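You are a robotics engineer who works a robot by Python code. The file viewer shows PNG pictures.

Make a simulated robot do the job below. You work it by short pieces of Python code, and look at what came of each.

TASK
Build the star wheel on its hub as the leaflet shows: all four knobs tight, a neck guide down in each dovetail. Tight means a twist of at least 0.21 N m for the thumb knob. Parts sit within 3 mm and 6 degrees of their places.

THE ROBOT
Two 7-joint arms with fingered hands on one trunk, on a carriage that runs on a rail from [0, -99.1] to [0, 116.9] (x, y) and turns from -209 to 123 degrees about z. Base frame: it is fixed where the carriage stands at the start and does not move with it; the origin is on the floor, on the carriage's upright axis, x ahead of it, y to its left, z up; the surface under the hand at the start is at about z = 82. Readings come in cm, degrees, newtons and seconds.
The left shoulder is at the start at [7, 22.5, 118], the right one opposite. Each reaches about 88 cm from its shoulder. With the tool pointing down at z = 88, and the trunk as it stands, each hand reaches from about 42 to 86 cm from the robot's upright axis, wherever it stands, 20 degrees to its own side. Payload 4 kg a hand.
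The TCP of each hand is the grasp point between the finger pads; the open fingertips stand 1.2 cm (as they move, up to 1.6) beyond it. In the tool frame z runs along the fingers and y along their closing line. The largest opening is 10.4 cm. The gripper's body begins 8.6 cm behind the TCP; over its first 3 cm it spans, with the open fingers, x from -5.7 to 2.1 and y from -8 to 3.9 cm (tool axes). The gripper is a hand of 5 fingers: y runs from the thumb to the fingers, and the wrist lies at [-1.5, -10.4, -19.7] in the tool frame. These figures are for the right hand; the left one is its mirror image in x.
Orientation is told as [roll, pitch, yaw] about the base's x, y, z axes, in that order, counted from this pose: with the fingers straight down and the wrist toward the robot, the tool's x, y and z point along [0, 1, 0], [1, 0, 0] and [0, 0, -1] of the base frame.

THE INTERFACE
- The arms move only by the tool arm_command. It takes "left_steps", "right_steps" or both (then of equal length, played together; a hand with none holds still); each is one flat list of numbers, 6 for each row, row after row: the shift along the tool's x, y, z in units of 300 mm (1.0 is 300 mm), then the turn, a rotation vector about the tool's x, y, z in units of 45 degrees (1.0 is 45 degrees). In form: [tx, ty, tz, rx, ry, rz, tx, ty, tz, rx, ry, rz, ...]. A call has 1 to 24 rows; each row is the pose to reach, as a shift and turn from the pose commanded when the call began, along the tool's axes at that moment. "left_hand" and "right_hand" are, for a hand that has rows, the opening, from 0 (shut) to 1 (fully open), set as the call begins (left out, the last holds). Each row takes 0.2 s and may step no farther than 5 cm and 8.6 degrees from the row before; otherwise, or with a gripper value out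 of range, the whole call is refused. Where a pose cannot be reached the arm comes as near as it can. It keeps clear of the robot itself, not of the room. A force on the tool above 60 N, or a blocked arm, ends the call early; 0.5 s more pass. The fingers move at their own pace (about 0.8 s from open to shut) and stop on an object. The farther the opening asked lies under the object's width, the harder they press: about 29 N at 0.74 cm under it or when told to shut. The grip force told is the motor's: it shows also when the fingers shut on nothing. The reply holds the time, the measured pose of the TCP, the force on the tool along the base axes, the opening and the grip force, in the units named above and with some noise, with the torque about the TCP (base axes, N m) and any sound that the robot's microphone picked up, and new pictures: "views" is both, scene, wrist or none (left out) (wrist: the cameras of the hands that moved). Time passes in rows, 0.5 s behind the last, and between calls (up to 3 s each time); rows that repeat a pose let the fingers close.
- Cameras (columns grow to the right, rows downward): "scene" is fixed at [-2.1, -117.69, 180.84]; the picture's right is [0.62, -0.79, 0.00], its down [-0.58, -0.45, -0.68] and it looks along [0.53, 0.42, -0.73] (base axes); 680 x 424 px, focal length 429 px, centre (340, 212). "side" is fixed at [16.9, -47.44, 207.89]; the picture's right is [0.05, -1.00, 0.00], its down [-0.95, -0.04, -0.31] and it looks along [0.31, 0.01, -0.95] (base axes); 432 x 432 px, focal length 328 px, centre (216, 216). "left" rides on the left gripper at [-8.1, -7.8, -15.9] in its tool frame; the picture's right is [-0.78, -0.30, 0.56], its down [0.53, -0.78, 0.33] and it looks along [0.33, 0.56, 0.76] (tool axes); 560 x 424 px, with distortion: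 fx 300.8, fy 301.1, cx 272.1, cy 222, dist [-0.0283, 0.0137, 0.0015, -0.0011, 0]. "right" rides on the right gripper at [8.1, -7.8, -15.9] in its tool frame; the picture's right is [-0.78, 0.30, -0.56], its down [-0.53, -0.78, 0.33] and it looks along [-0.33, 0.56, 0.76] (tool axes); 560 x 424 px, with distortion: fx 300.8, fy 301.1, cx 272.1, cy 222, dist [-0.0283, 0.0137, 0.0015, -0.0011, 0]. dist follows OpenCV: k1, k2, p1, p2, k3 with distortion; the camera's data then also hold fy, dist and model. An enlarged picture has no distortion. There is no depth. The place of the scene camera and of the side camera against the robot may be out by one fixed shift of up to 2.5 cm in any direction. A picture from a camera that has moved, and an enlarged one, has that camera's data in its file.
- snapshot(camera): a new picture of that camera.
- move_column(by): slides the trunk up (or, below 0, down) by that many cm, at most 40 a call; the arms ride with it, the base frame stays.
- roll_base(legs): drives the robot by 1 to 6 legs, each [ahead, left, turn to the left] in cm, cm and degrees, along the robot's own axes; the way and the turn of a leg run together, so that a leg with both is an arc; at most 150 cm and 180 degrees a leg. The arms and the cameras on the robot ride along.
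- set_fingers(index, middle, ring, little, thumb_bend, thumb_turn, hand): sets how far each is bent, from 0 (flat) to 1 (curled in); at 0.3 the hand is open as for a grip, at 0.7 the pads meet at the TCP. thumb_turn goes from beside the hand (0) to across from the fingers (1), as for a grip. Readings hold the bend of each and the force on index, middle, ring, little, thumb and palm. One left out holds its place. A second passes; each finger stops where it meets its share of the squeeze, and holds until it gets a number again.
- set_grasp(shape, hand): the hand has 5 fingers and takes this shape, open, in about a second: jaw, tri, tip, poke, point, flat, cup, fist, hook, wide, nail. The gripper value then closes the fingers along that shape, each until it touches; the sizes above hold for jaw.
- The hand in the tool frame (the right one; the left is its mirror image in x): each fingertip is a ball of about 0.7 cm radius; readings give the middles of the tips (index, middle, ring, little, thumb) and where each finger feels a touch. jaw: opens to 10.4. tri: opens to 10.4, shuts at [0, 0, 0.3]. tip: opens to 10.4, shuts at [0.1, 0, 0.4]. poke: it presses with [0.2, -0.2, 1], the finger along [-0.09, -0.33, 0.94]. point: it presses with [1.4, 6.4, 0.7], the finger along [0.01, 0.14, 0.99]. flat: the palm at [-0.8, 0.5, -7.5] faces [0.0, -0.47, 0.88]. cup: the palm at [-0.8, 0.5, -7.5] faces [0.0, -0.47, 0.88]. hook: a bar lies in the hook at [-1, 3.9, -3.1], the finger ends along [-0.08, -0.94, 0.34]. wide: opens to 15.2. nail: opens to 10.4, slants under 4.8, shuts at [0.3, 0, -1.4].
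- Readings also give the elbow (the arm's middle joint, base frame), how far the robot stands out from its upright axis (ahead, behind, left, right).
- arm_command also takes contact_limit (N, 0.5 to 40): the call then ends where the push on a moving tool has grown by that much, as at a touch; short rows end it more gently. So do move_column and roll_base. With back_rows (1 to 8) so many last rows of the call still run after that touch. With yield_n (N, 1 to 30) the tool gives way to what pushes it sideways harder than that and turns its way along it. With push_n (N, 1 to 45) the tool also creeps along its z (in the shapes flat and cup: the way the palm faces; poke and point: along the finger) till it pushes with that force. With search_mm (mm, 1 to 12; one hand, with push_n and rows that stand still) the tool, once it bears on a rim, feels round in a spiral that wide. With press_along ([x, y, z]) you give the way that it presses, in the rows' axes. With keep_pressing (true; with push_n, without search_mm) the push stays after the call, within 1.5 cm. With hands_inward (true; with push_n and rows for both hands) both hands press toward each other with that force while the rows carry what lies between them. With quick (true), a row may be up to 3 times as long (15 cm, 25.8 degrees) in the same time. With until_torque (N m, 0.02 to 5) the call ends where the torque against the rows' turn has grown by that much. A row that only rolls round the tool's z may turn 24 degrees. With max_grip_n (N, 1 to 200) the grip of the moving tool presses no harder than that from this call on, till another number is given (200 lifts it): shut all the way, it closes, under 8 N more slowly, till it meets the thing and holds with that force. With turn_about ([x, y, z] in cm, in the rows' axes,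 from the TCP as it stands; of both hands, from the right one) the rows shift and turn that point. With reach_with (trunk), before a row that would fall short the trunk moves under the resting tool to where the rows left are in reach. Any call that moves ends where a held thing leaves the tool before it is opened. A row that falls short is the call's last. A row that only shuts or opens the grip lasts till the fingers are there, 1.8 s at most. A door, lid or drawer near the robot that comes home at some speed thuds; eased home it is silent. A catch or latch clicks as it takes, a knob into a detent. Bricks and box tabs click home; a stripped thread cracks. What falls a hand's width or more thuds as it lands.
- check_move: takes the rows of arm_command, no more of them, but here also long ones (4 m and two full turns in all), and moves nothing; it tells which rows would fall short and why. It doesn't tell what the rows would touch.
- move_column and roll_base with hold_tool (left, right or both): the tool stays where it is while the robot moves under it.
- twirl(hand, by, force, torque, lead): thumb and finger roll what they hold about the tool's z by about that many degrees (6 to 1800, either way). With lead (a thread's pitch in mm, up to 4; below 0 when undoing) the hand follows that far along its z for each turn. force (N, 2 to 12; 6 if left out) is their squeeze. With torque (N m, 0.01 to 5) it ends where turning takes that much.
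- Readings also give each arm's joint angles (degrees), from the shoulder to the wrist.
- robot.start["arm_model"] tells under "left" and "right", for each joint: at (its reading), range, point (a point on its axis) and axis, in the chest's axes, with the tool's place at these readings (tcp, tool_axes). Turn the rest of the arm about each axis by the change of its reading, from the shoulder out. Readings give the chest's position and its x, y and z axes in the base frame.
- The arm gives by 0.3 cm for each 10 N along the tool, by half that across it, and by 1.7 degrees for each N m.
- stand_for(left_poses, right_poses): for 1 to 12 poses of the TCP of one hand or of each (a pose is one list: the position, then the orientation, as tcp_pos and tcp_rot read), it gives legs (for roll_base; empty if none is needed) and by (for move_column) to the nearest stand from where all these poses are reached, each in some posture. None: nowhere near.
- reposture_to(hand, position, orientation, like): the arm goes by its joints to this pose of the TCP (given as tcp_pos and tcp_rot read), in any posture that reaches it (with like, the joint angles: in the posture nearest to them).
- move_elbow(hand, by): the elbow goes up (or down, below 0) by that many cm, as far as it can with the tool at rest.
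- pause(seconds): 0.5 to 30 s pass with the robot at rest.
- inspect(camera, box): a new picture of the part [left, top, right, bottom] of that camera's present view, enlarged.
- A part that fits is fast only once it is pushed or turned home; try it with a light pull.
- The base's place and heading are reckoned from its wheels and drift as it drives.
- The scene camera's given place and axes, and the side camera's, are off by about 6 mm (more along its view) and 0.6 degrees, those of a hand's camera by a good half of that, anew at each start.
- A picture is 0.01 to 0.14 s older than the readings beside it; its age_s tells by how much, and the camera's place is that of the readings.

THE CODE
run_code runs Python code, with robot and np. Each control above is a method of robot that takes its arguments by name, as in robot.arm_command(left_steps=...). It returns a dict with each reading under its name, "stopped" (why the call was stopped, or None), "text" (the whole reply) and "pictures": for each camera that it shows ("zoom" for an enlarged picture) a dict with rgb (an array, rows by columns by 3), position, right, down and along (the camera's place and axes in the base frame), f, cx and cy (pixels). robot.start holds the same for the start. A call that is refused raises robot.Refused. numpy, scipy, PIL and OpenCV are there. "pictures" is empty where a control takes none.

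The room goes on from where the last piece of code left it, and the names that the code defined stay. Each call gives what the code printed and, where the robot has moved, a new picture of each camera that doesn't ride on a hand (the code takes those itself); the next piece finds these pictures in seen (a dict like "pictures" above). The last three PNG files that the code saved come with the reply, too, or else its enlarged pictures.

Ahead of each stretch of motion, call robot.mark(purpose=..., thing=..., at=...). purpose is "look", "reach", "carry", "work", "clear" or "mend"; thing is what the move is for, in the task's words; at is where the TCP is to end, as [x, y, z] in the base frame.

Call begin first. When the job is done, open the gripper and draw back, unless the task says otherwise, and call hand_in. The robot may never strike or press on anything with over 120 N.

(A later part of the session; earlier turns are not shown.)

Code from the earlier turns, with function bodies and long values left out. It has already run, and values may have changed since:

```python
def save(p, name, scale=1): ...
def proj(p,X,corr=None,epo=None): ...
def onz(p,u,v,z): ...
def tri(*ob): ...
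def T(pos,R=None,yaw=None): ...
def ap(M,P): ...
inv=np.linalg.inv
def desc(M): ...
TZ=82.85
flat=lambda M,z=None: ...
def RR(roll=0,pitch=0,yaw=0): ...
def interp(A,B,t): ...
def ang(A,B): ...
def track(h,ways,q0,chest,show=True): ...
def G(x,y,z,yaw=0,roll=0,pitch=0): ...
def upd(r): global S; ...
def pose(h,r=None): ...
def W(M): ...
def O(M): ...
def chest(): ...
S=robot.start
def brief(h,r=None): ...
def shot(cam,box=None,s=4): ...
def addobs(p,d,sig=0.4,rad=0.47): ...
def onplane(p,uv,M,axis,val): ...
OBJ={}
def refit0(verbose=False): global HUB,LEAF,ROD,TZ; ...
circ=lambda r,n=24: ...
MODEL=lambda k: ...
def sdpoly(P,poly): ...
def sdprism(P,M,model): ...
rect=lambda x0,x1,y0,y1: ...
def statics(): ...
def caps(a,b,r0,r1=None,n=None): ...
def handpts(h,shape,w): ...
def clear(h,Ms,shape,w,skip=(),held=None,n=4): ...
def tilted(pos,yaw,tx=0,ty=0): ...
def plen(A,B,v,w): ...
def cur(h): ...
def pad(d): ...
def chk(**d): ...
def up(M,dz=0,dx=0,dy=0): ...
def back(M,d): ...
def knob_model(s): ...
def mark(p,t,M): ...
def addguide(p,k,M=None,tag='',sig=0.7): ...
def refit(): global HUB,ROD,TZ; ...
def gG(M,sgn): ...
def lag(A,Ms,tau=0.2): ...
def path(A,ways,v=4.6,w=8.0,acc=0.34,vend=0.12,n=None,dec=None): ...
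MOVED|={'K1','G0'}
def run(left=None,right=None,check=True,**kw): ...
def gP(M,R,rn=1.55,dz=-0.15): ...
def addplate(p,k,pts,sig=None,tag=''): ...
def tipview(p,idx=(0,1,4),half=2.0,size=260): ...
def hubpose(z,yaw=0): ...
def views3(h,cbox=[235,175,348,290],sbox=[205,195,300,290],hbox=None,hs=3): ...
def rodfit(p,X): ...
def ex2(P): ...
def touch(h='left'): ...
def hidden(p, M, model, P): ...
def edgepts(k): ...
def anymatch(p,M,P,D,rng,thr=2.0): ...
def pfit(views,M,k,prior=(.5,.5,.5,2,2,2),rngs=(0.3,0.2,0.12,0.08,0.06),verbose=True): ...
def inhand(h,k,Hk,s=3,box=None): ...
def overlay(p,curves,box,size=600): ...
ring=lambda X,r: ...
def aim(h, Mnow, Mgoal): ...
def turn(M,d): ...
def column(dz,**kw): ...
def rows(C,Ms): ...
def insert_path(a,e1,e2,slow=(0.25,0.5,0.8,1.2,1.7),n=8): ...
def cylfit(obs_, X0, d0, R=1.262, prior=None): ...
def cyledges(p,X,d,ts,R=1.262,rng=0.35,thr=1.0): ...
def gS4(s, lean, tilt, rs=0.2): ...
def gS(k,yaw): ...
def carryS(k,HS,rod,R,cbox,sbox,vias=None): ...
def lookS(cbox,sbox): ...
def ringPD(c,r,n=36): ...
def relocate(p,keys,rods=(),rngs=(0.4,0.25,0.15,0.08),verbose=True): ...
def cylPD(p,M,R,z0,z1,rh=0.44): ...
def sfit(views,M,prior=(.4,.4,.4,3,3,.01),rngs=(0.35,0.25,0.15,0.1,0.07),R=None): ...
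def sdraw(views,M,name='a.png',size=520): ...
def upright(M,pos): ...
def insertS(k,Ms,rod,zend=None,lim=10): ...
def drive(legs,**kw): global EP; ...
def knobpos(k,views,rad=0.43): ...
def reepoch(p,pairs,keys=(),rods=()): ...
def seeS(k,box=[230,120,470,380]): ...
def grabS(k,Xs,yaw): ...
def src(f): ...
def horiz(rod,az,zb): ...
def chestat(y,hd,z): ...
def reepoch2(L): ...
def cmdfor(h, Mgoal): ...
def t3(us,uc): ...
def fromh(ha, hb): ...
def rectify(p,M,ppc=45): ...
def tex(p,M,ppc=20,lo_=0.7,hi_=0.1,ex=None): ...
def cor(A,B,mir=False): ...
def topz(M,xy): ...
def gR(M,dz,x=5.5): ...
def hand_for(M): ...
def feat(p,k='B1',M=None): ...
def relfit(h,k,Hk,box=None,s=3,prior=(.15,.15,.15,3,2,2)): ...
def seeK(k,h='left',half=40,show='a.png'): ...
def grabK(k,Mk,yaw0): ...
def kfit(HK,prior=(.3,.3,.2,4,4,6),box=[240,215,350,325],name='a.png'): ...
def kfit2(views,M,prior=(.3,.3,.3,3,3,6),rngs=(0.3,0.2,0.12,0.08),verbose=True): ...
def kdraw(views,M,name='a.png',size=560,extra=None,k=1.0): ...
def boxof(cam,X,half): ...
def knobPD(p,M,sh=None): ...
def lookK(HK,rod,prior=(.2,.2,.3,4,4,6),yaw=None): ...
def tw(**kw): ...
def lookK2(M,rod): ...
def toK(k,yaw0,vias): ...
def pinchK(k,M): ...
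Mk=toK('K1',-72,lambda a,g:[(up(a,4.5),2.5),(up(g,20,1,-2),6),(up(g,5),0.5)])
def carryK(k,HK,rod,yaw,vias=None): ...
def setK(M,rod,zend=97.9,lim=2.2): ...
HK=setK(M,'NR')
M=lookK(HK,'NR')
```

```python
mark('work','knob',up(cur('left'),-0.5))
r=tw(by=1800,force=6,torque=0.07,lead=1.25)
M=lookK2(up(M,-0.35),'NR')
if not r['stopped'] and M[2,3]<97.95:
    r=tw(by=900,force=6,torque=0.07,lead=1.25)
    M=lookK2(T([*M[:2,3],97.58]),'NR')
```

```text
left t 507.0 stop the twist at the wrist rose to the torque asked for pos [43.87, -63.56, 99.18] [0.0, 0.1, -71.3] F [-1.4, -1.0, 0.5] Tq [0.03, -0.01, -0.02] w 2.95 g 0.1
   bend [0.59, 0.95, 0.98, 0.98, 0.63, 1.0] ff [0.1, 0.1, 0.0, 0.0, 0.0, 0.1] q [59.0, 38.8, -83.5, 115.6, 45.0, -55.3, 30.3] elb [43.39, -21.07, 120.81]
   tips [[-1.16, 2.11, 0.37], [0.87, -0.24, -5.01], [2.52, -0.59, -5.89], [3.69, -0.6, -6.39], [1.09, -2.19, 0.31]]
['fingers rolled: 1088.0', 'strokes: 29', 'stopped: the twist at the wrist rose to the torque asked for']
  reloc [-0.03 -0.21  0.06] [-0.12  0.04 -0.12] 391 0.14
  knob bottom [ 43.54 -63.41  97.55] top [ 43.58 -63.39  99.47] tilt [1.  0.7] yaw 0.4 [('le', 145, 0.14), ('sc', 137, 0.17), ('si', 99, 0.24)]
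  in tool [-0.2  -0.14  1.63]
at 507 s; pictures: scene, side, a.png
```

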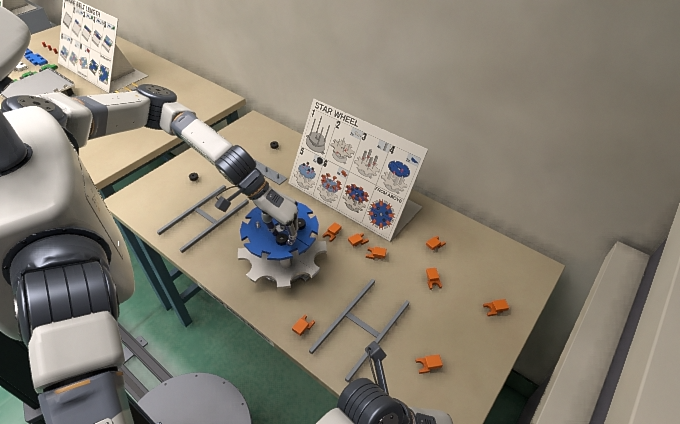

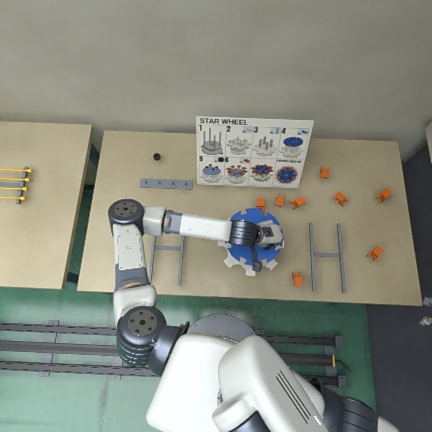

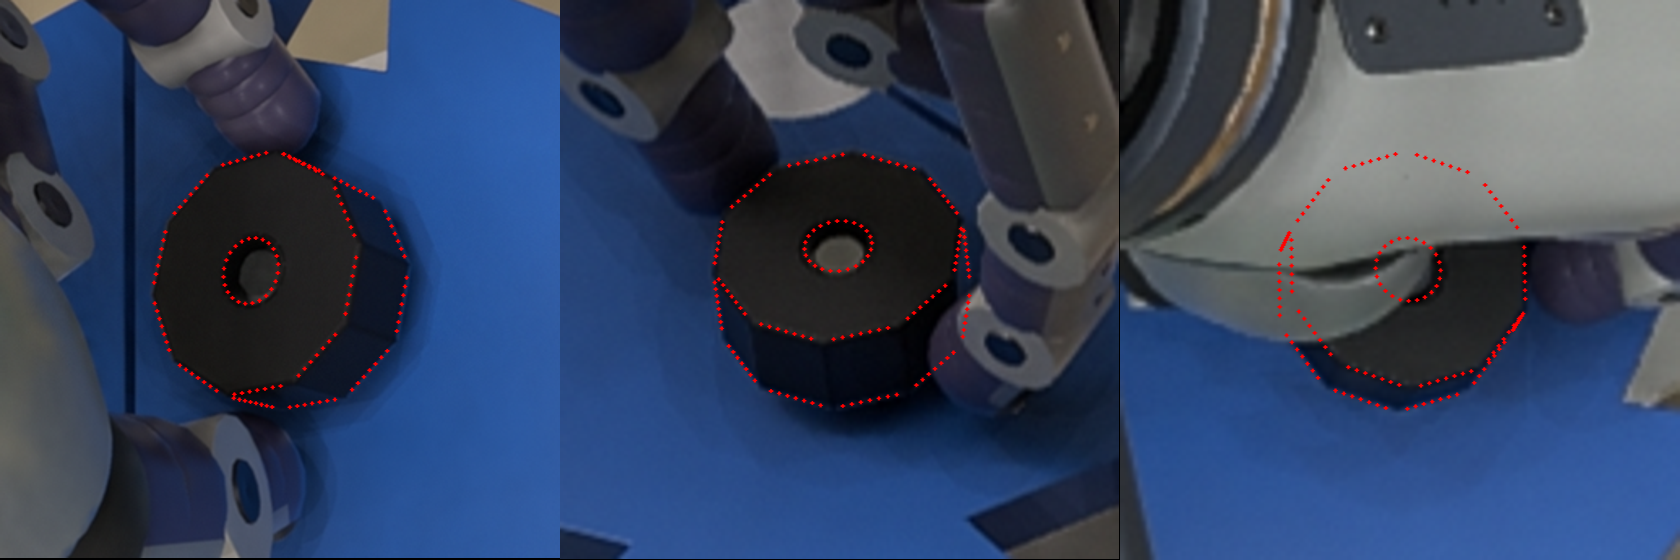

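```python
OBJ['K1']=flat(M,97.57)
Mk=toK('K4',-52,lambda a,g:[(up(a,4.5),2.5),(G(50,-38,103,-62),0.5),(up(g,7,0,-1),0.5)])
def pinchK(k,M):
    a=cur('left'); Hk=inv(W(pose('left')))@M; g=a@T([Hk[0,3],Hk[1,3]+0.05,Hk[2,3]-1.55])
    r=run(left=[g]*5,lw=0,max_grip_n=10,check=False); touch('left'); MOVED.add(k)
    assert 2.4<r['left_gripper_width']<3.2 and r['left_finger forces'][4]>2
    p=shot('left',[235,215,355,335],6); M=kfit2([p],M,prior=(.3,.3,.08,1,1,4)); HK=inv(W(pose('left')))@M; print('  in tool',HK[:3,3].round(2)); return HK
```

```text
20 [(0.62, 'K4', 35, [0.0, -3.0, 0.2]), (0.74, 'table', 38, [-0.1, 3.0, 0.4]), (2.09, 'K1', 0, [-0.1, 3.0, 0.4]), (2.69, 'rodNR', 0, [-0.1, 3.0, 0.4]), (3.11, 'rodNL', 3, [0.0, -3.0, 0.2])]
   >> ["left joints allow a turn about the tool's z of: [120.0, -40.0]"]
[53.63, -9.62, 83.86] [0.4, -0.2, 0.4] [0.0, 0.0, 0.0, 0.0, 0.2, 0.0] 4.51 [27.44, -0.68, 127.81]
  knob bottom [53.7  -9.63 82.04] top [53.7  -9.63 83.96] tilt [0.  0.1] yaw 2.0 [('le', 145, 0.08)]
  in tool [0.03 0.13 1.82]
at 512 s; pictures: scene, side, a.png
```

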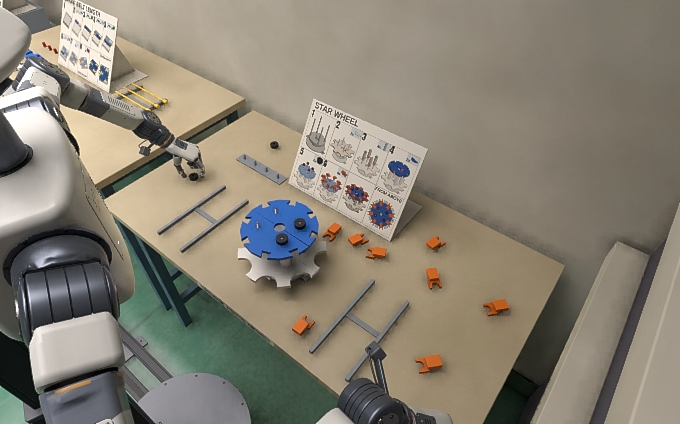

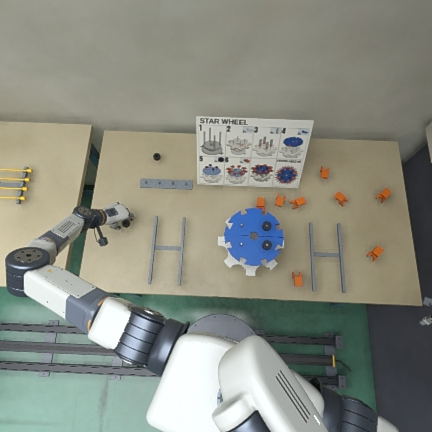

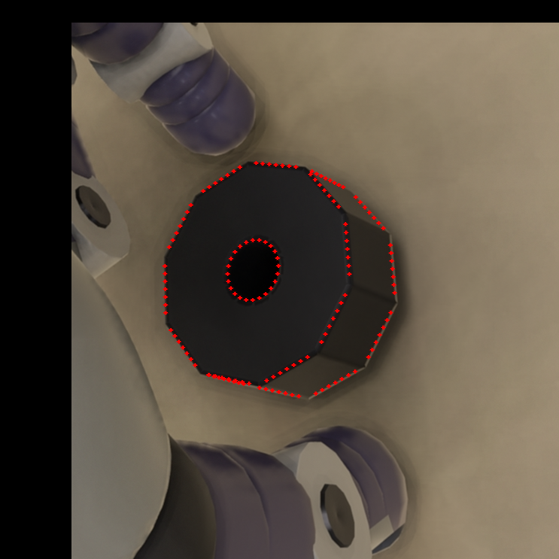

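```python
HK=pinchK('K4',Mk)
M=carryK('K4',HK,'NL',-75,lambda a,hv:[(up(a,8,0,-2),4),(G(48,-38,102.5,-66),0.5)])
```

```text
left t 513.3 stop None pos [53.78, -9.81, 83.66] [-0.1, 0.3, -51.7] F [0.1, 0.2, -1.0] Tq [0.01, 0.01, 0.04] w 2.79 g 4.4
   bend [0.59, 0.96, 0.98, 0.99, 0.6, 1.0] ff [5.9, 0.0, 0.0, 0.1, 6.2, 0.0] q [0.8, 79.3, -48.3, 71.9, 156.8, -29.5, -99.4] elb [27.09, -0.93, 127.16]
   tips [[-0.11, 2.08, 0.37], [0.85, -0.43, -5.15], [2.43, -0.68, -5.97], [3.62, -0.73, -6.62], [-0.07, -2.13, 0.26]]
   off target [-0.05  0.02  0.1 ] 0.26
   >> ["left joints allow a turn about the tool's z of: [120.0, -40.0]"]
   ['left_touch: [[-0.13, 1.59, 0.38], -, -, -, [-0.13, -1.61, 0.26]]']
  knob bottom [53.77 -9.81 82.19] top [53.8 -9.8 84.1] tilt [1.  0.1] yaw 0.4 [('le', 141, 0.07)]
  in tool [-0.02  0.07  1.47]
17 [(1.48, 'rodNL', 33, [-0.9, 1.3, 1.0]), (2.83, 'B1', 37, [-0.1, 2.2, 0.4]), (3.54, 'B2', 37, [1.4, 0.6, 1.0]), (3.92, 'S3', 37, [-0.1, 2.2, 0.4])]
left t 518.9 stop None pos [43.84, -54.58, 101.58] [0.3, -0.4, -75.1] F [-0.5, -0.7, 0.3] Tq [-0.02, 0.02, 0.04] w 2.58 g 4.5
   bend [0.59, 0.99, 1.0, 1.0, 0.6, 1.0] ff [3.7, 0.1, 0.0, 0.0, 4.0, 0.1] q [19.8, 38.7, -33.8, 125.7, 49.5, -75.7, -3.6] elb [31.46, -15.96, 109.82]
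   tips [[0.06, 2.03, 0.36], [0.82, -0.29, -5.67], [2.47, -0.46, -6.26], [3.68, -0.71, -6.78], [-0.02, -2.2, 0.36]]
   off target [ 0.15 -0.01  0.13] 0.53
   >> ["left joints allow a turn about the tool's z of: [200.0, -100.0]"]
   ['left_touch: [[-0.04, 1.62, 0.47], -, -, -, [-0.05, -1.62, 0.27]]']
  reloc [-0.06 -0.03  0.01] [ 0.02  0.05 -0.02] 723 0.13
  knob bottom [ 43.68 -54.5   99.96] top [ 43.69 -54.51 101.88] tilt [ 0.2 -0.3] yaw -23.6 [('le', 141, 0.1), ('sc', 136, 0.17), ('si', 93, 0.33)]
  rod [ 43.61 -54.56  99.17] in tool [-0.09 -0.04  1.62]
at 519 s; pictures: scene, side, a.png
```

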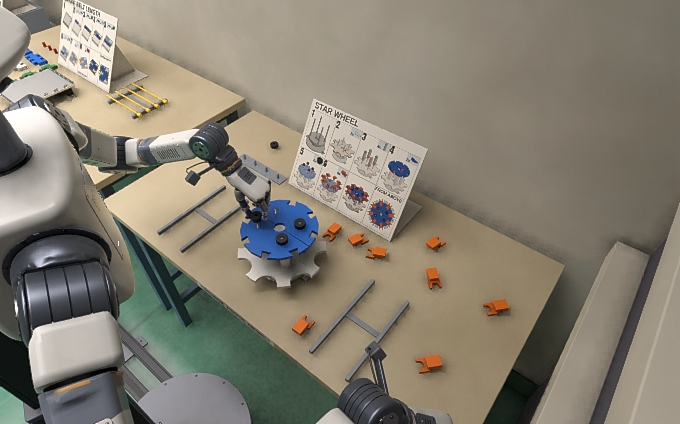

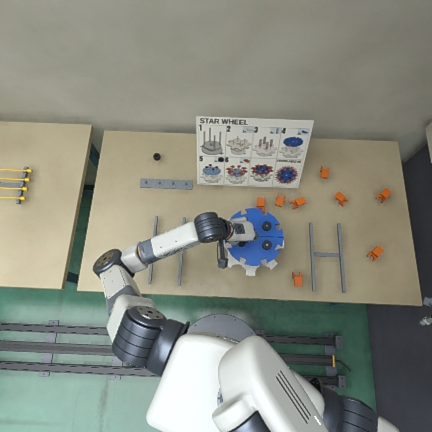

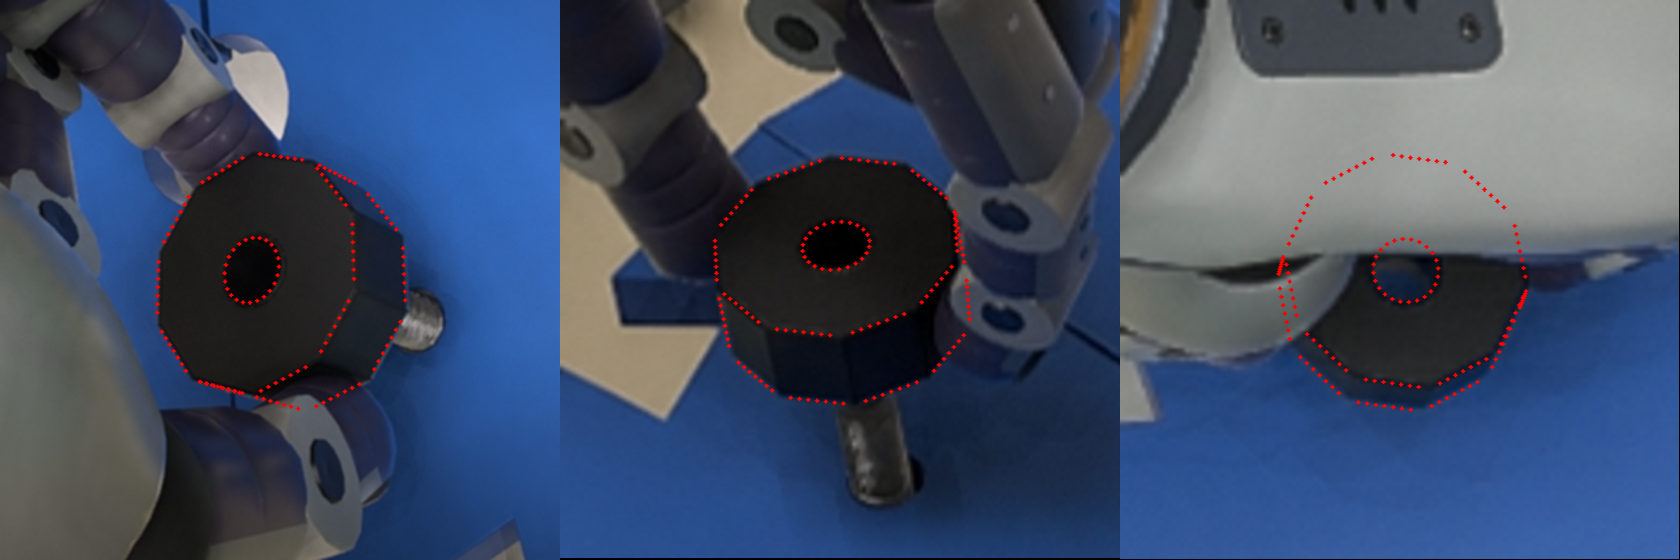

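```python
def screwK(M,rod):
    HK=setK(M,rod); M=lookK(HK,rod)
    assert 97.95<M[2,3]<98.25 and np.linalg.norm(M[:2,3]-ROD[rod][:2])<0.15
    mark('work','knob',up(cur('left'),-0.5))
    r=tw(by=1800,force=6,torque=0.07,lead=1.25)
    return r,lookK2(up(M,-0.45),rod)
r,M=screwK(M,'NL')
```

```text
left t 521.5 stop stopped in row 10 (left hand): the force on the tool changed by as much as was asked; the commanded pose now lies on the row's line, as far along as the tool got pos [43.71, -54.46, 99.48] [0.2, -0.3, -75.0] F [1.1, -1.1, -0.9] Tq [0.01, -0.02, -0.03] w 2.67 g 5.1
   bend [0.59, 0.99, 1.0, 1.0, 0.6, 1.0] ff [4.7, 0.0, 0.1, 0.0, 3.2, 0.1] q [17.9, 38.6, -34.7, 124.2, 47.9, -73.1, -4.7] elb [30.87, -15.77, 109.53]
   tips [[0.05, 2.11, 0.46], [0.82, -0.29, -5.67], [2.52, -0.62, -6.42], [3.61, -0.56, -6.88], [0.04, -2.06, 0.39]]
   off target [ 0.01  0.2  -0.04] 0.19
   >> ["left joints allow a turn about the tool's z of: [200.0, -100.0]", "stopped in row 10 (left hand): the force on the tool changed by as much as was asked; the commanded pose now lies on the row's line, as far along as the tool got"]
   ['left_touch: [[-0.11, 1.66, 0.44], -, -, -, [-0.04, -1.54, 0.33]]']
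  bottom now [ 43.55 -54.37  97.86]
  reloc [-0.11 -0.16  0.05] [-0.02  0.06 -0.07] 696 0.13
  knob bottom [ 43.54 -54.62  98.06] top [ 43.59 -54.61  99.97] tilt [1.4 0.3] yaw -23.1 [('le', 133, 0.12), ('sc', 135, 0.1), ('si', 101, 0.23)]
  rod [ 43.61 -54.56  99.17] in tool [-0.16  0.2   1.42]
left t 578.9 stop the twist at the wrist rose to the torque asked for pos [43.66, -54.45, 99.28] [0.2, -0.3, -75.0] F [0.0, -1.1, 0.4] Tq [0.01, -0.02, 0.0] w 2.71 g 0.0
   bend [0.57, 0.94, 0.96, 0.97, 0.65, 1.0] ff [0.0, 0.1, 0.0, 0.0, 0.1, 0.0] q [17.6, 38.6, -34.8, 123.8, 47.7, -72.6, -5.1] elb [30.49, -15.62, 109.34]
   tips [[-1.02, 2.33, 0.45], [0.82, -0.35, -4.78], [2.5, -0.56, -5.73], [3.65, -0.73, -6.24], [0.98, -2.24, 0.36]]
['fingers rolled: 1104.0', 'strokes: 29', 'stopped: the twist at the wrist rose to the torque asked for']
  reloc [-0.04 -0.25  0.05] [-0.05 -0.06 -0.02] 674 0.14
  knob bottom [ 43.55 -54.64  97.55] top [ 43.57 -54.63  99.46] tilt [0.7 0.3] yaw 16.0 [('le', 143, 0.16), ('sc', 132, 0.17), ('si', 108, 0.33)]
  in tool [-0.11  0.24  1.73]
at 579 s; pictures: scene, side, a.png
```

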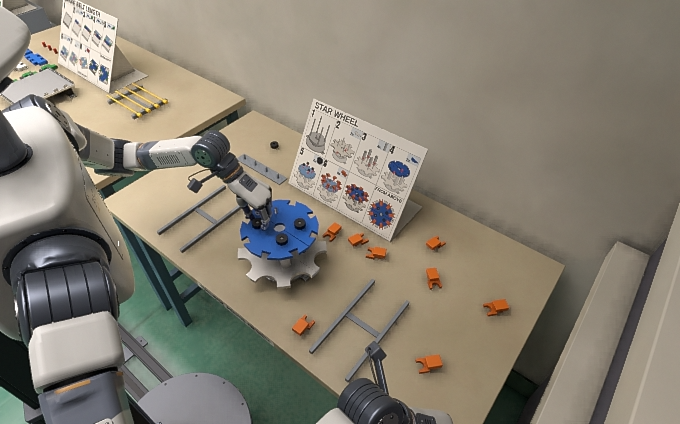

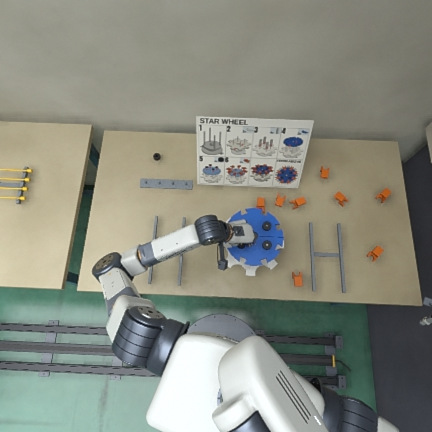

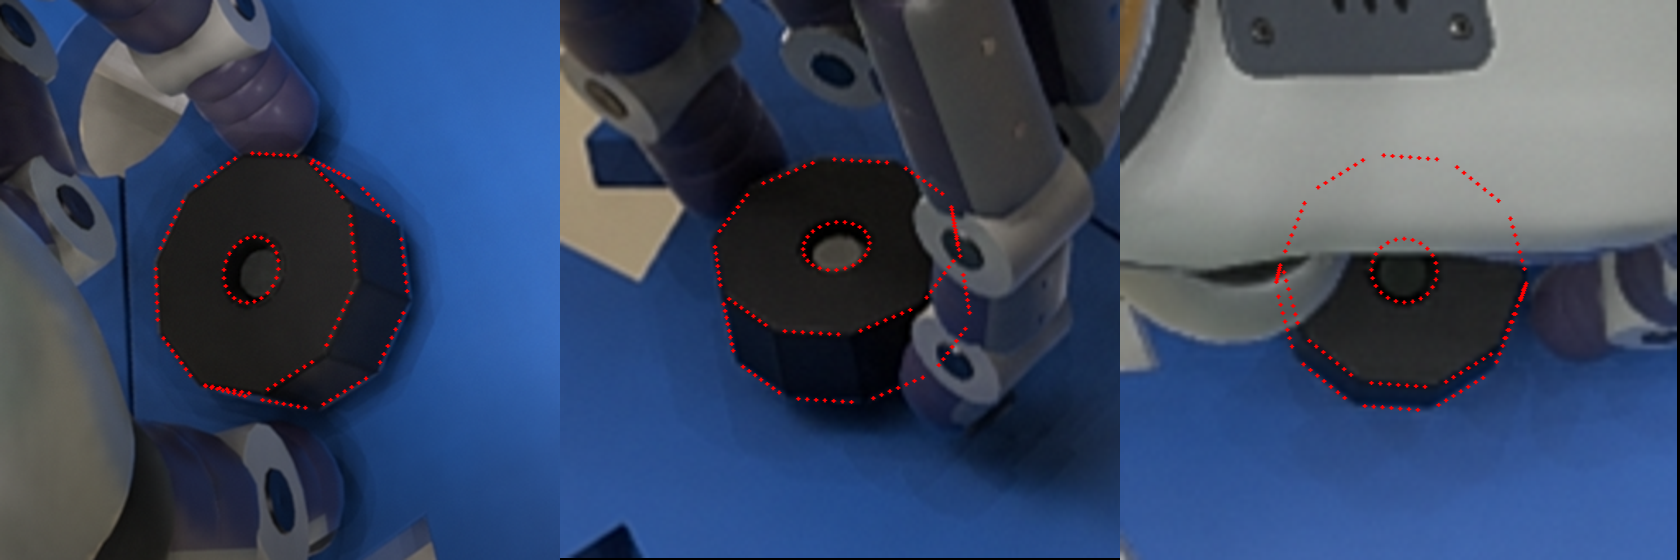

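```python
OBJ['K4']=flat(M,97.57)
a=cur('left'); pre=G(79,-19.5,103.5,0.8); gK=G(*OBJ['K3'][:2,3],TZ+1.7,0.8)
pl=path(a,[(up(a,4.5),2.5),(G(60,-37,104.5,-40),0.5),pre],v=4.6,acc=0.25); print(len(pl),clear('left',lag(a,pl)[5:],'tip',4.5,n=4))
print(clear('left',[up(pre,-d_) for d_ in (5,10,14)],'tip',4.5,n=4),clear('right',[up(cur('right'),-14)],'tri',10.4,n=3))
track('left',[O(up(pre,-14)),O(gK)],S['left_joint angles'],T([0,0,-14])@chest())
mark('reach','knob',gK)
r=run(left=pl,lw=0.44,quiet=True); print(r['left_elbow'])
column(-14)
Mk=toK('K3',0,lambda a,g:[(up(g,4),0.5)])
```

```text
15 [(2.41, 'K4', 0, [-0.1, 3.0, 0.4]), (3.09, 'rodNL', 0, [-0.1, 3.0, 0.4]), (3.93, 'rodFL', 2, [-0.1, 3.0, 0.4]), (4.14, 'B1', 0, [-0.1, 3.0, 0.4])]
[(4.49, 'K3', 2, [-0.1, 3.0, 0.4]), (5.62, 'pegs', 2, [0.0, -3.0, 0.2]), (6.32, 'table', 2, [-0.1, 3.0, 0.4]), (13.62, 'leaf', 2, [-8.8, -8.6, -17.3])] [(3.77, 'table', 0, [0.7, 5.9, 0.4]), (18.77, 'rails', 0, [-0.0, -5.9, 0.2]), (41.84, 'rodNR', 0, [8.8, -8.6, -17.3])]
[ 79.04 -19.54  89.5    0.     0.     0.87] [ 39.  53. -22.  68.  44. -63.  18.] err 0.0 elbow [ 37. -12. 106.]
[ 84.02 -19.04  83.81   0.     0.     0.87] [ 50.  43. -26.  41.  44. -52.   5.] err 0.0 elbow [ 42. -18. 106.]
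   >> ["left joints allow a turn about the tool's z of: [60.0, -90.0]"]
[37.48, -13.52, 117.65]
column None [-0.15, -50.11, 121.02] [79.16, -19.48, 89.66] [24.18, -116.01, 87.04]
6 [(0.65, 'K3', 6, [-0.1, 3.0, 0.4]), (0.73, 'table', 10, [-0.1, 3.0, 0.4]), (6.75, 'pegs', 10, [0.0, -3.0, 0.2]), (8.74, 'leaf', 10, [-8.8, -8.6, -17.3]), (17.06, 'leafbase', 10, [-0.3, -3.1, -2.2])]
   >> ["left joints allow a turn about the tool's z of: [20.0, -60.0]"]
[84.04, -19.2, 83.69] [0.3, -0.3, -0.6] [0.0, 0.0, 0.0, 0.0, 0.1, 0.1] 4.3 [41.59, -19.22, 104.81]
  knob bottom [ 83.88 -19.06  82.27] top [ 83.88 -19.05  84.19] tilt [-0.1  0.2] yaw 18.5 [('le', 145, 0.08)]
  in tool [ 0.11 -0.12  1.42]
at 586 s; pictures: scene, side, a.png
```

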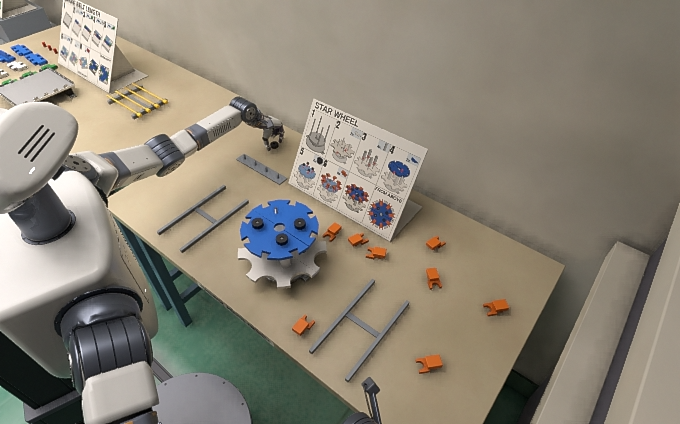

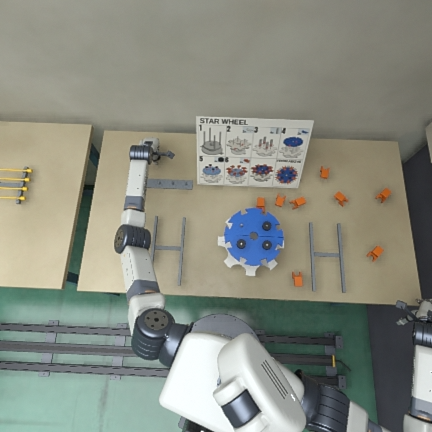

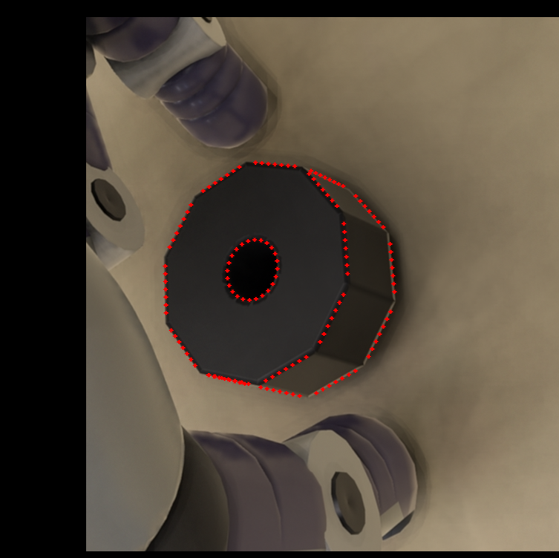

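```python
HK=pinchK('K3',Mk)
mark('carry','knob',G(*ROD['FL'][:2],99.7))
column(14); touch()
assert 2.3<S['left_gripper_width']<3.2
M=carryK('K3',HK,'FL',-72,lambda a,hv:[(G(70,-28,102,-22),0.5)])
```

```text
left t 587.9 stop None pos [84.01, -19.11, 83.84] [0.2, 0.1, 0.6] F [-0.1, -0.3, 0.6] Tq [-0.02, 0.03, -0.01] w 2.76 g 4.3
   bend [0.6, 0.96, 0.98, 1.0, 0.58, 1.0] ff [5.7, 0.1, 0.0, 0.0, 5.9, 0.1] q [48.7, 39.5, -16.2, 40.8, 36.8, -53.6, 1.3] elb [41.18, -19.06, 104.78]
   tips [[0.0, 1.95, 0.45], [0.89, -0.43, -5.21], [2.45, -0.76, -5.94], [3.61, -0.82, -6.67], [-0.01, -2.26, 0.34]]
   off target [ 0.05 -0.12 -0.06] 0.22
   >> ["left joints allow a turn about the tool's z of: [20.0, -60.0]"]
   ['left_touch: [[0.1, 1.47, 0.36], -, -, -, [0.09, -1.65, 0.31]]']
  knob bottom [ 83.76 -19.05  82.28] top [ 83.76 -19.01  84.19] tilt [0.2 1. ] yaw 18.8 [('le', 140, 0.07)]
  in tool [ 0.03 -0.21  1.57]
column the held thing left the tool; the commanded pose is now the measured one [-0.03, -50.15, 132.83] [84.09, -19.18, 96.23] [24.09, -116.0, 99.49]
   []
Traceback (most recent call last):
  File "code160", line 4, in <module>
    assert 2.3<S['left_gripper_width']<3.2
           ^^^^^^^^^^^^^^^^^^^^^^^^^^^^^^^
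AssertionError
at 590 s; pictures: scene, side, 1313_zoom.png, 1314_zoom.png, 1315_zoom.png
```

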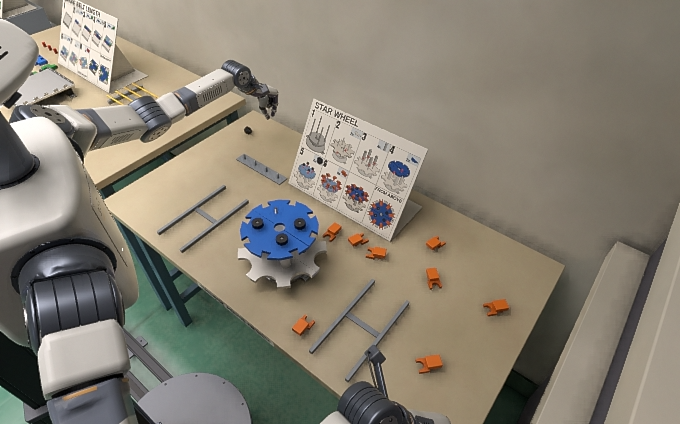

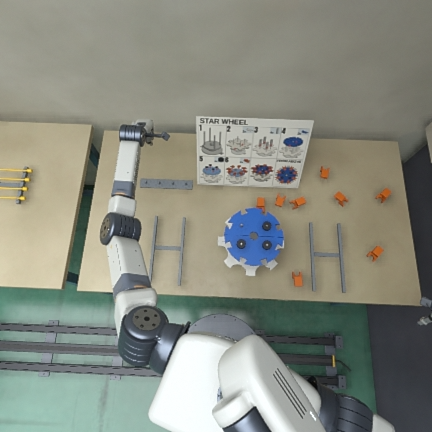

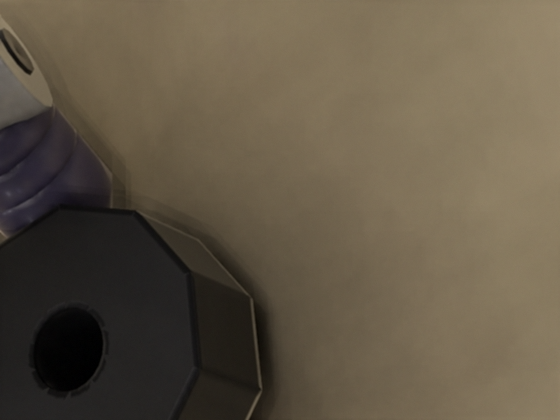

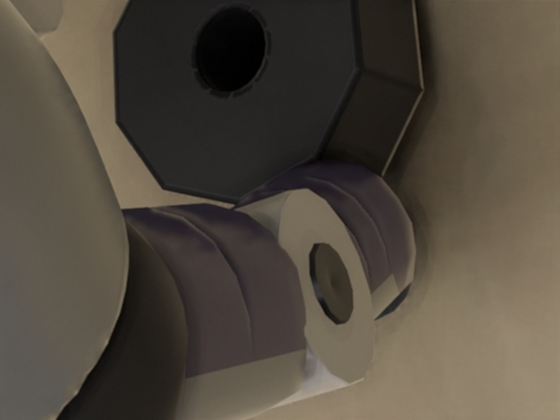

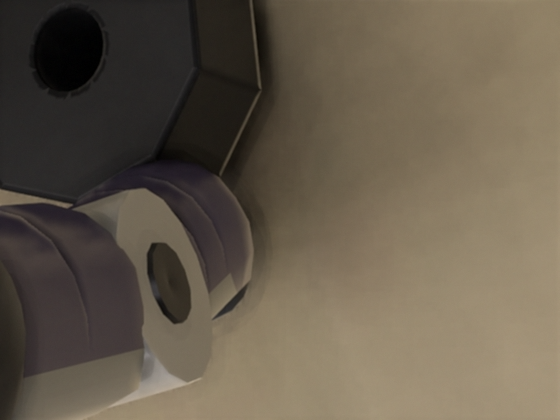

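```python
print(S['text'][-600:]); brief('left')
Cc=shot('scene',[215,100,285,160],6); Ss=shot('side',[90,115,175,175],6); Hl=shot('left',None,2)
save(Cc,'a.png',2.2); save(Ss,'b.png',2); save(Hl,'c.png')
```

```text
[0.0, 0.1, 0.0, 0.0, 0.1, 0.1]
right_fingertips: [[0.92, 5.35, 0.37], [-0.93, 5.95, 0.4], [-2.57, -0.64, -5.63], [-3.58, -0.9, -6.15], [-0.03, -5.88, 0.21]]
right_joint angles: [-19.5, 63.2, 16.4, 108.7, 39.6, -65.4, 44.0]
right_elbow: [-14.96, -101.45, 118.14]
trunk travel left (down, up): [-82.4, 11.6]
robot x, y, heading: [-0.42, -50.14, -20.1]
stands out: [72.5, 77.1, 181.8, 70.9]
chest position: [-0.03, -50.15, 132.83]
chest axes: [[0.9384, -0.3455, -0.0007], [0.3455, 0.9384, 0.0002], [0.0006, -0.0004, 1.0]]
stopped: the held thing left the tool; the commanded pose is now the measured one
left t 590.2 stop the held thing left the tool; the commanded pose is now the measured one pos [84.09, -19.18, 96.23] [0.2, 0.1, 0.8] F [-0.9, 0.3, 0.8] Tq [0.01, -0.03, 0.02] w 1.44 g 0.0
   bend [0.65, 0.93, 0.95, 0.96, 0.64, 1.0] ff [0.0, 0.1, 0.1, 0.0, 0.1, 0.0] q [48.6, 40.3, -17.1, 42.3, 37.5, -54.5, 2.3] elb [41.62, -18.46, 116.65]
   tips [[-0.14, 1.22, 0.4], [0.92, -0.42, -4.78], [2.53, -0.64, -5.61], [3.58, -0.88, -6.18], [-0.02, -1.52, 0.31]]
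at 591 s; pictures: a.png, b.png, c.png
```

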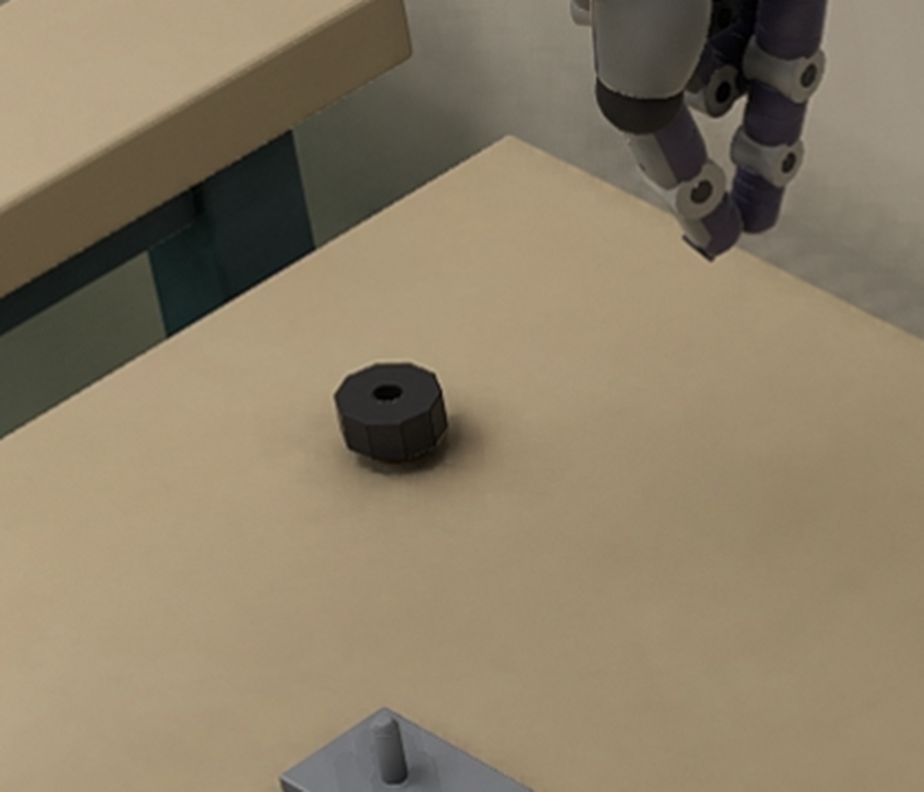

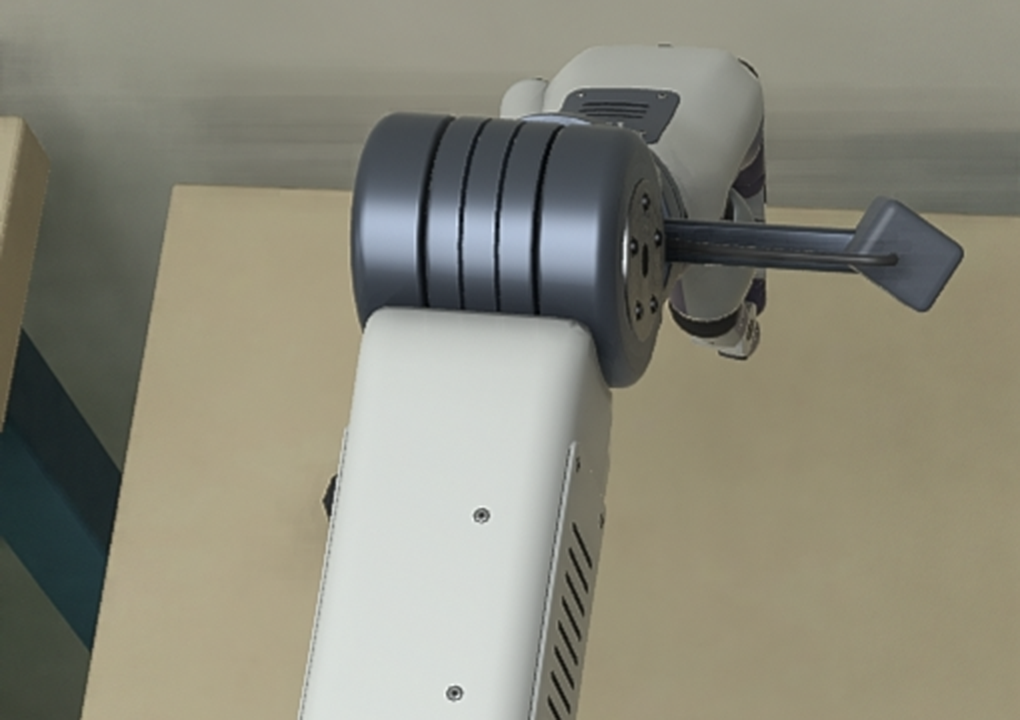

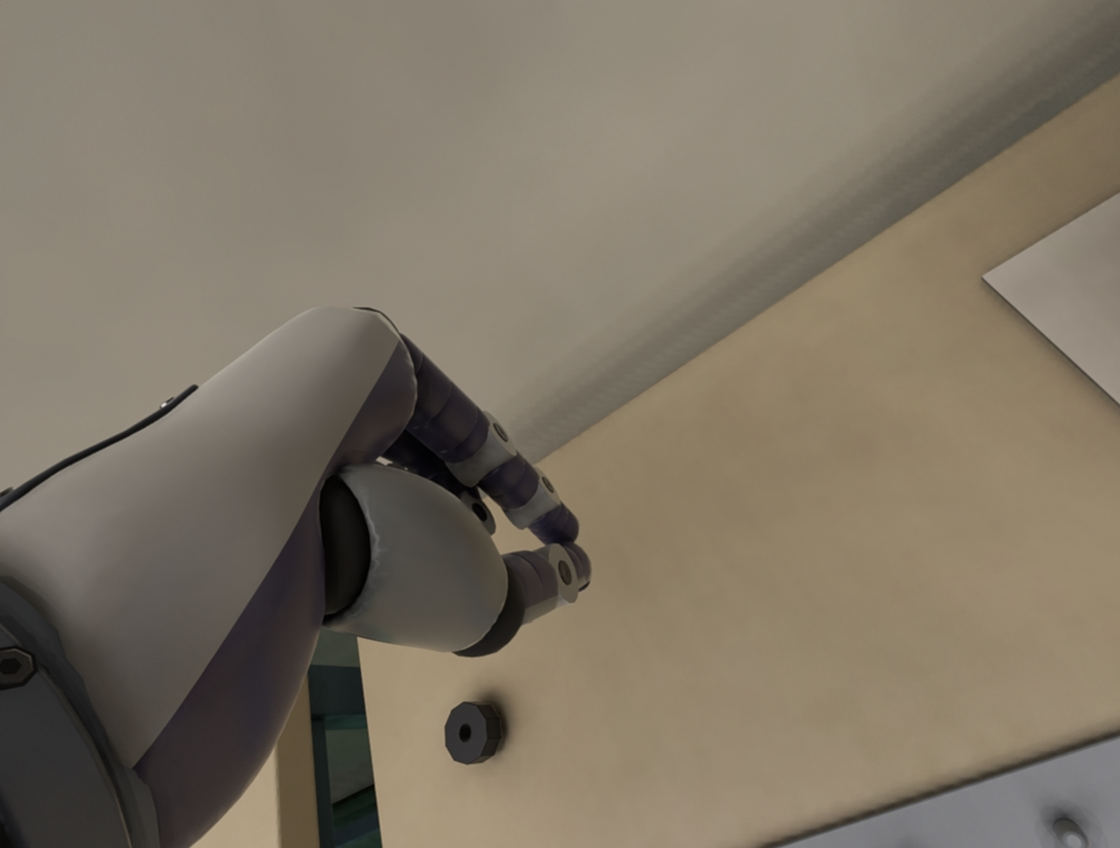

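```python
Xt,er=tri((Cc,(388/2.2,392/2.2)),(Hl,(465,733))); print(Xt,er,onz(Cc,388/2.2,392/2.2,TZ+1.9))
best=None
for y_ in (0,12,24):
    N=kfit2([Cc,Hl],T([Xt[0],Xt[1],TZ],yaw=y_),prior=(.4,.4,.1,.3,.3,10),rngs=(0.4,0.3,0.2,0.12))
OBJ['K3']=flat(N,TZ)
mark('mend','knob',G(*OBJ['K3'][:2,3],TZ+1.6))
r=upd(robot.set_grasp(shape='tri',hand='left'))
r=drive([[-4.86,13.3,0]])
column(-8)
Hl=shot('left',[200,150,560,424],3); save(Hl,'a.png'); print(proj(Hl,ap(OBJ['K3'],[0,0,1.9])))
```

```text
[83.08  -3.742 84.031] [0.034 0.034] [83.094 -3.767 84.014]
  knob bottom [83.11 -3.68 82.03] top [83.12 -3.65 83.95] tilt [0.2 0.7] yaw -10.8 [('sc', 143, 0.38), ('le', 142, 0.22)]
  knob bottom [83.11 -3.67 82.03] top [83.12 -3.66 83.95] tilt [0.2 0.5] yaw 25.4 [('sc', 144, 0.34), ('le', 142, 0.22)]
  knob bottom [83.11 -3.67 82.04] top [83.12 -3.65 83.95] tilt [0.2 0.6] yaw 25.1 [('sc', 143, 0.4), ('le', 142, 0.25)]
left t 593.9 stop None pos [84.11, -5.18, 96.52] [0.2, 0.1, 0.5] F [0.0, -0.1, -1.0] Tq [0.01, -0.01, 0.0] w 10.37 g 0.0
   bend [0.3, 0.3, 0.95, 0.96, 0.3, 0.97] ff [0.1, 0.0, 0.1, 0.1, 0.0, 0.1] q [48.7, 40.3, -17.1, 42.3, 37.5, -54.6, 2.2] elb [41.59, -4.24, 116.78]
   tips [[-0.82, 5.84, 0.33], [0.89, 5.89, 0.4], [2.53, -0.64, -5.61], [3.58, -0.88, -6.18], [0.03, -6.05, 0.21]]
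right t 593.9 stop None pos [24.01, -101.72, 99.5] [-0.2, 0.1, -50.1] F [-0.5, -0.1, 0.5] Tq [0.04, 0.0, 0.01] w 10.3 g 0.0
   bend [0.32, 0.3, 0.95, 0.96, 0.3, 0.97] ff [0.0, 0.1, 0.0, 0.1, 0.1, 0.1] q [-19.5, 63.3, 16.3, 108.8, 39.7, -65.4, 44.0] elb [-14.94, -86.83, 118.42]
   tips [[0.92, 5.35, 0.37], [-0.93, 5.95, 0.4], [-2.57, -0.64, -5.63], [-3.58, -0.9, -6.15], [-0.03, -5.88, 0.21]]
None [-0.08, -35.84, -20.3] [0.07, -35.76, 132.88] []
column None [-0.04, -35.58, 124.94] [84.11, -4.97, 88.62] [23.82, -101.61, 91.75]
[302.135 459.784]
at 596 s; pictures: scene, side, a.png
```

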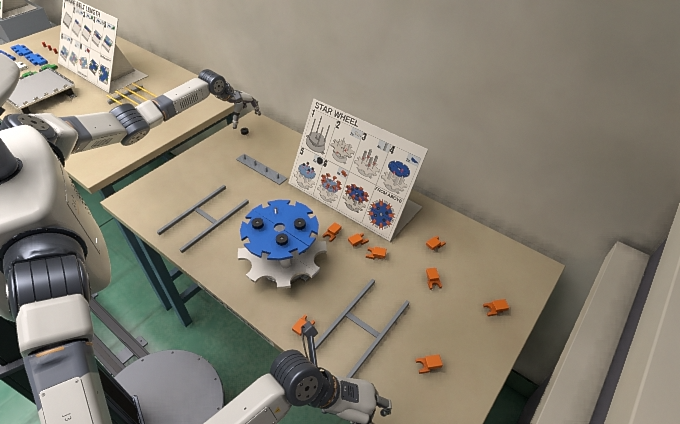

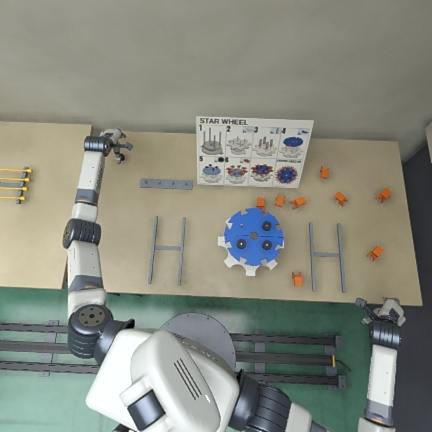

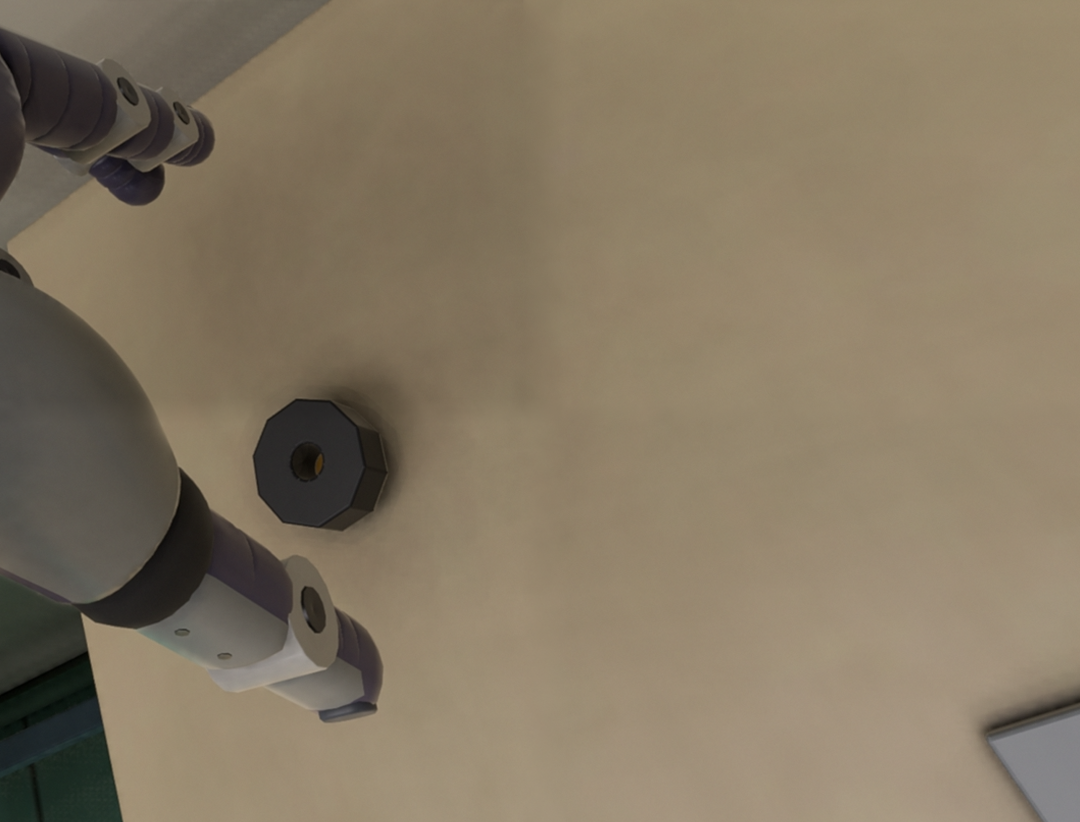

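```python
Mk=kfit2([Hl],OBJ['K3'],prior=(.4,.4,.05,.2,.2,4)); OBJ['K3']=flat(Mk,TZ)
yw=desc(Mk)[5]+18; yw=yw+36*round((0-yw)/36); print(yw)
g=G(*Mk[:2,3],TZ+1.55,yw)
mark('mend','knob',g)
r=run(left=path(cur('left'),[(up(g,3),0.5),g],v=2,acc=0.3,dec=0.15),lw=0.44,quiet=True); print(r['left_tcp_pos'],r['left_contact_force'],r['left_finger forces'],r['left_gripper_width'])
p=shot('left',[235,215,355,335],6); Mk=kfit2([p],Mk,prior=(.4,.4,.08,.2,.2,4),rngs=(0.5,0.3,0.2,0.12,0.08)); kdraw([p],Mk,k=1.3)
print('  in tool',(inv(W(pose('left')))@Mk)[:3,3].round(2))
```

```text
knob bottom [83.05 -3.74 82.06] top [83.06 -3.74 83.97] tilt [0.2 0.1] yaw 24.9 [('le', 144, 0.12)]
6.899999999999999
   >> ["left joints allow a turn about the tool's z of: [20.0, -50.0]"]
[83.11, -3.77, 83.5] [-0.5, -0.3, 0.5] [0.1, 0.0, 0.1, 0.0, 0.0, 0.1] 4.6
  knob bottom [83.13 -3.85 82.25] top [83.14 -3.85 84.17] tilt [0.2 0.3] yaw 24.4 [('le', 145, 0.11)]
  in tool [-0.12  0.03  1.25]
at 597 s; pictures: scene, side, a.png
```

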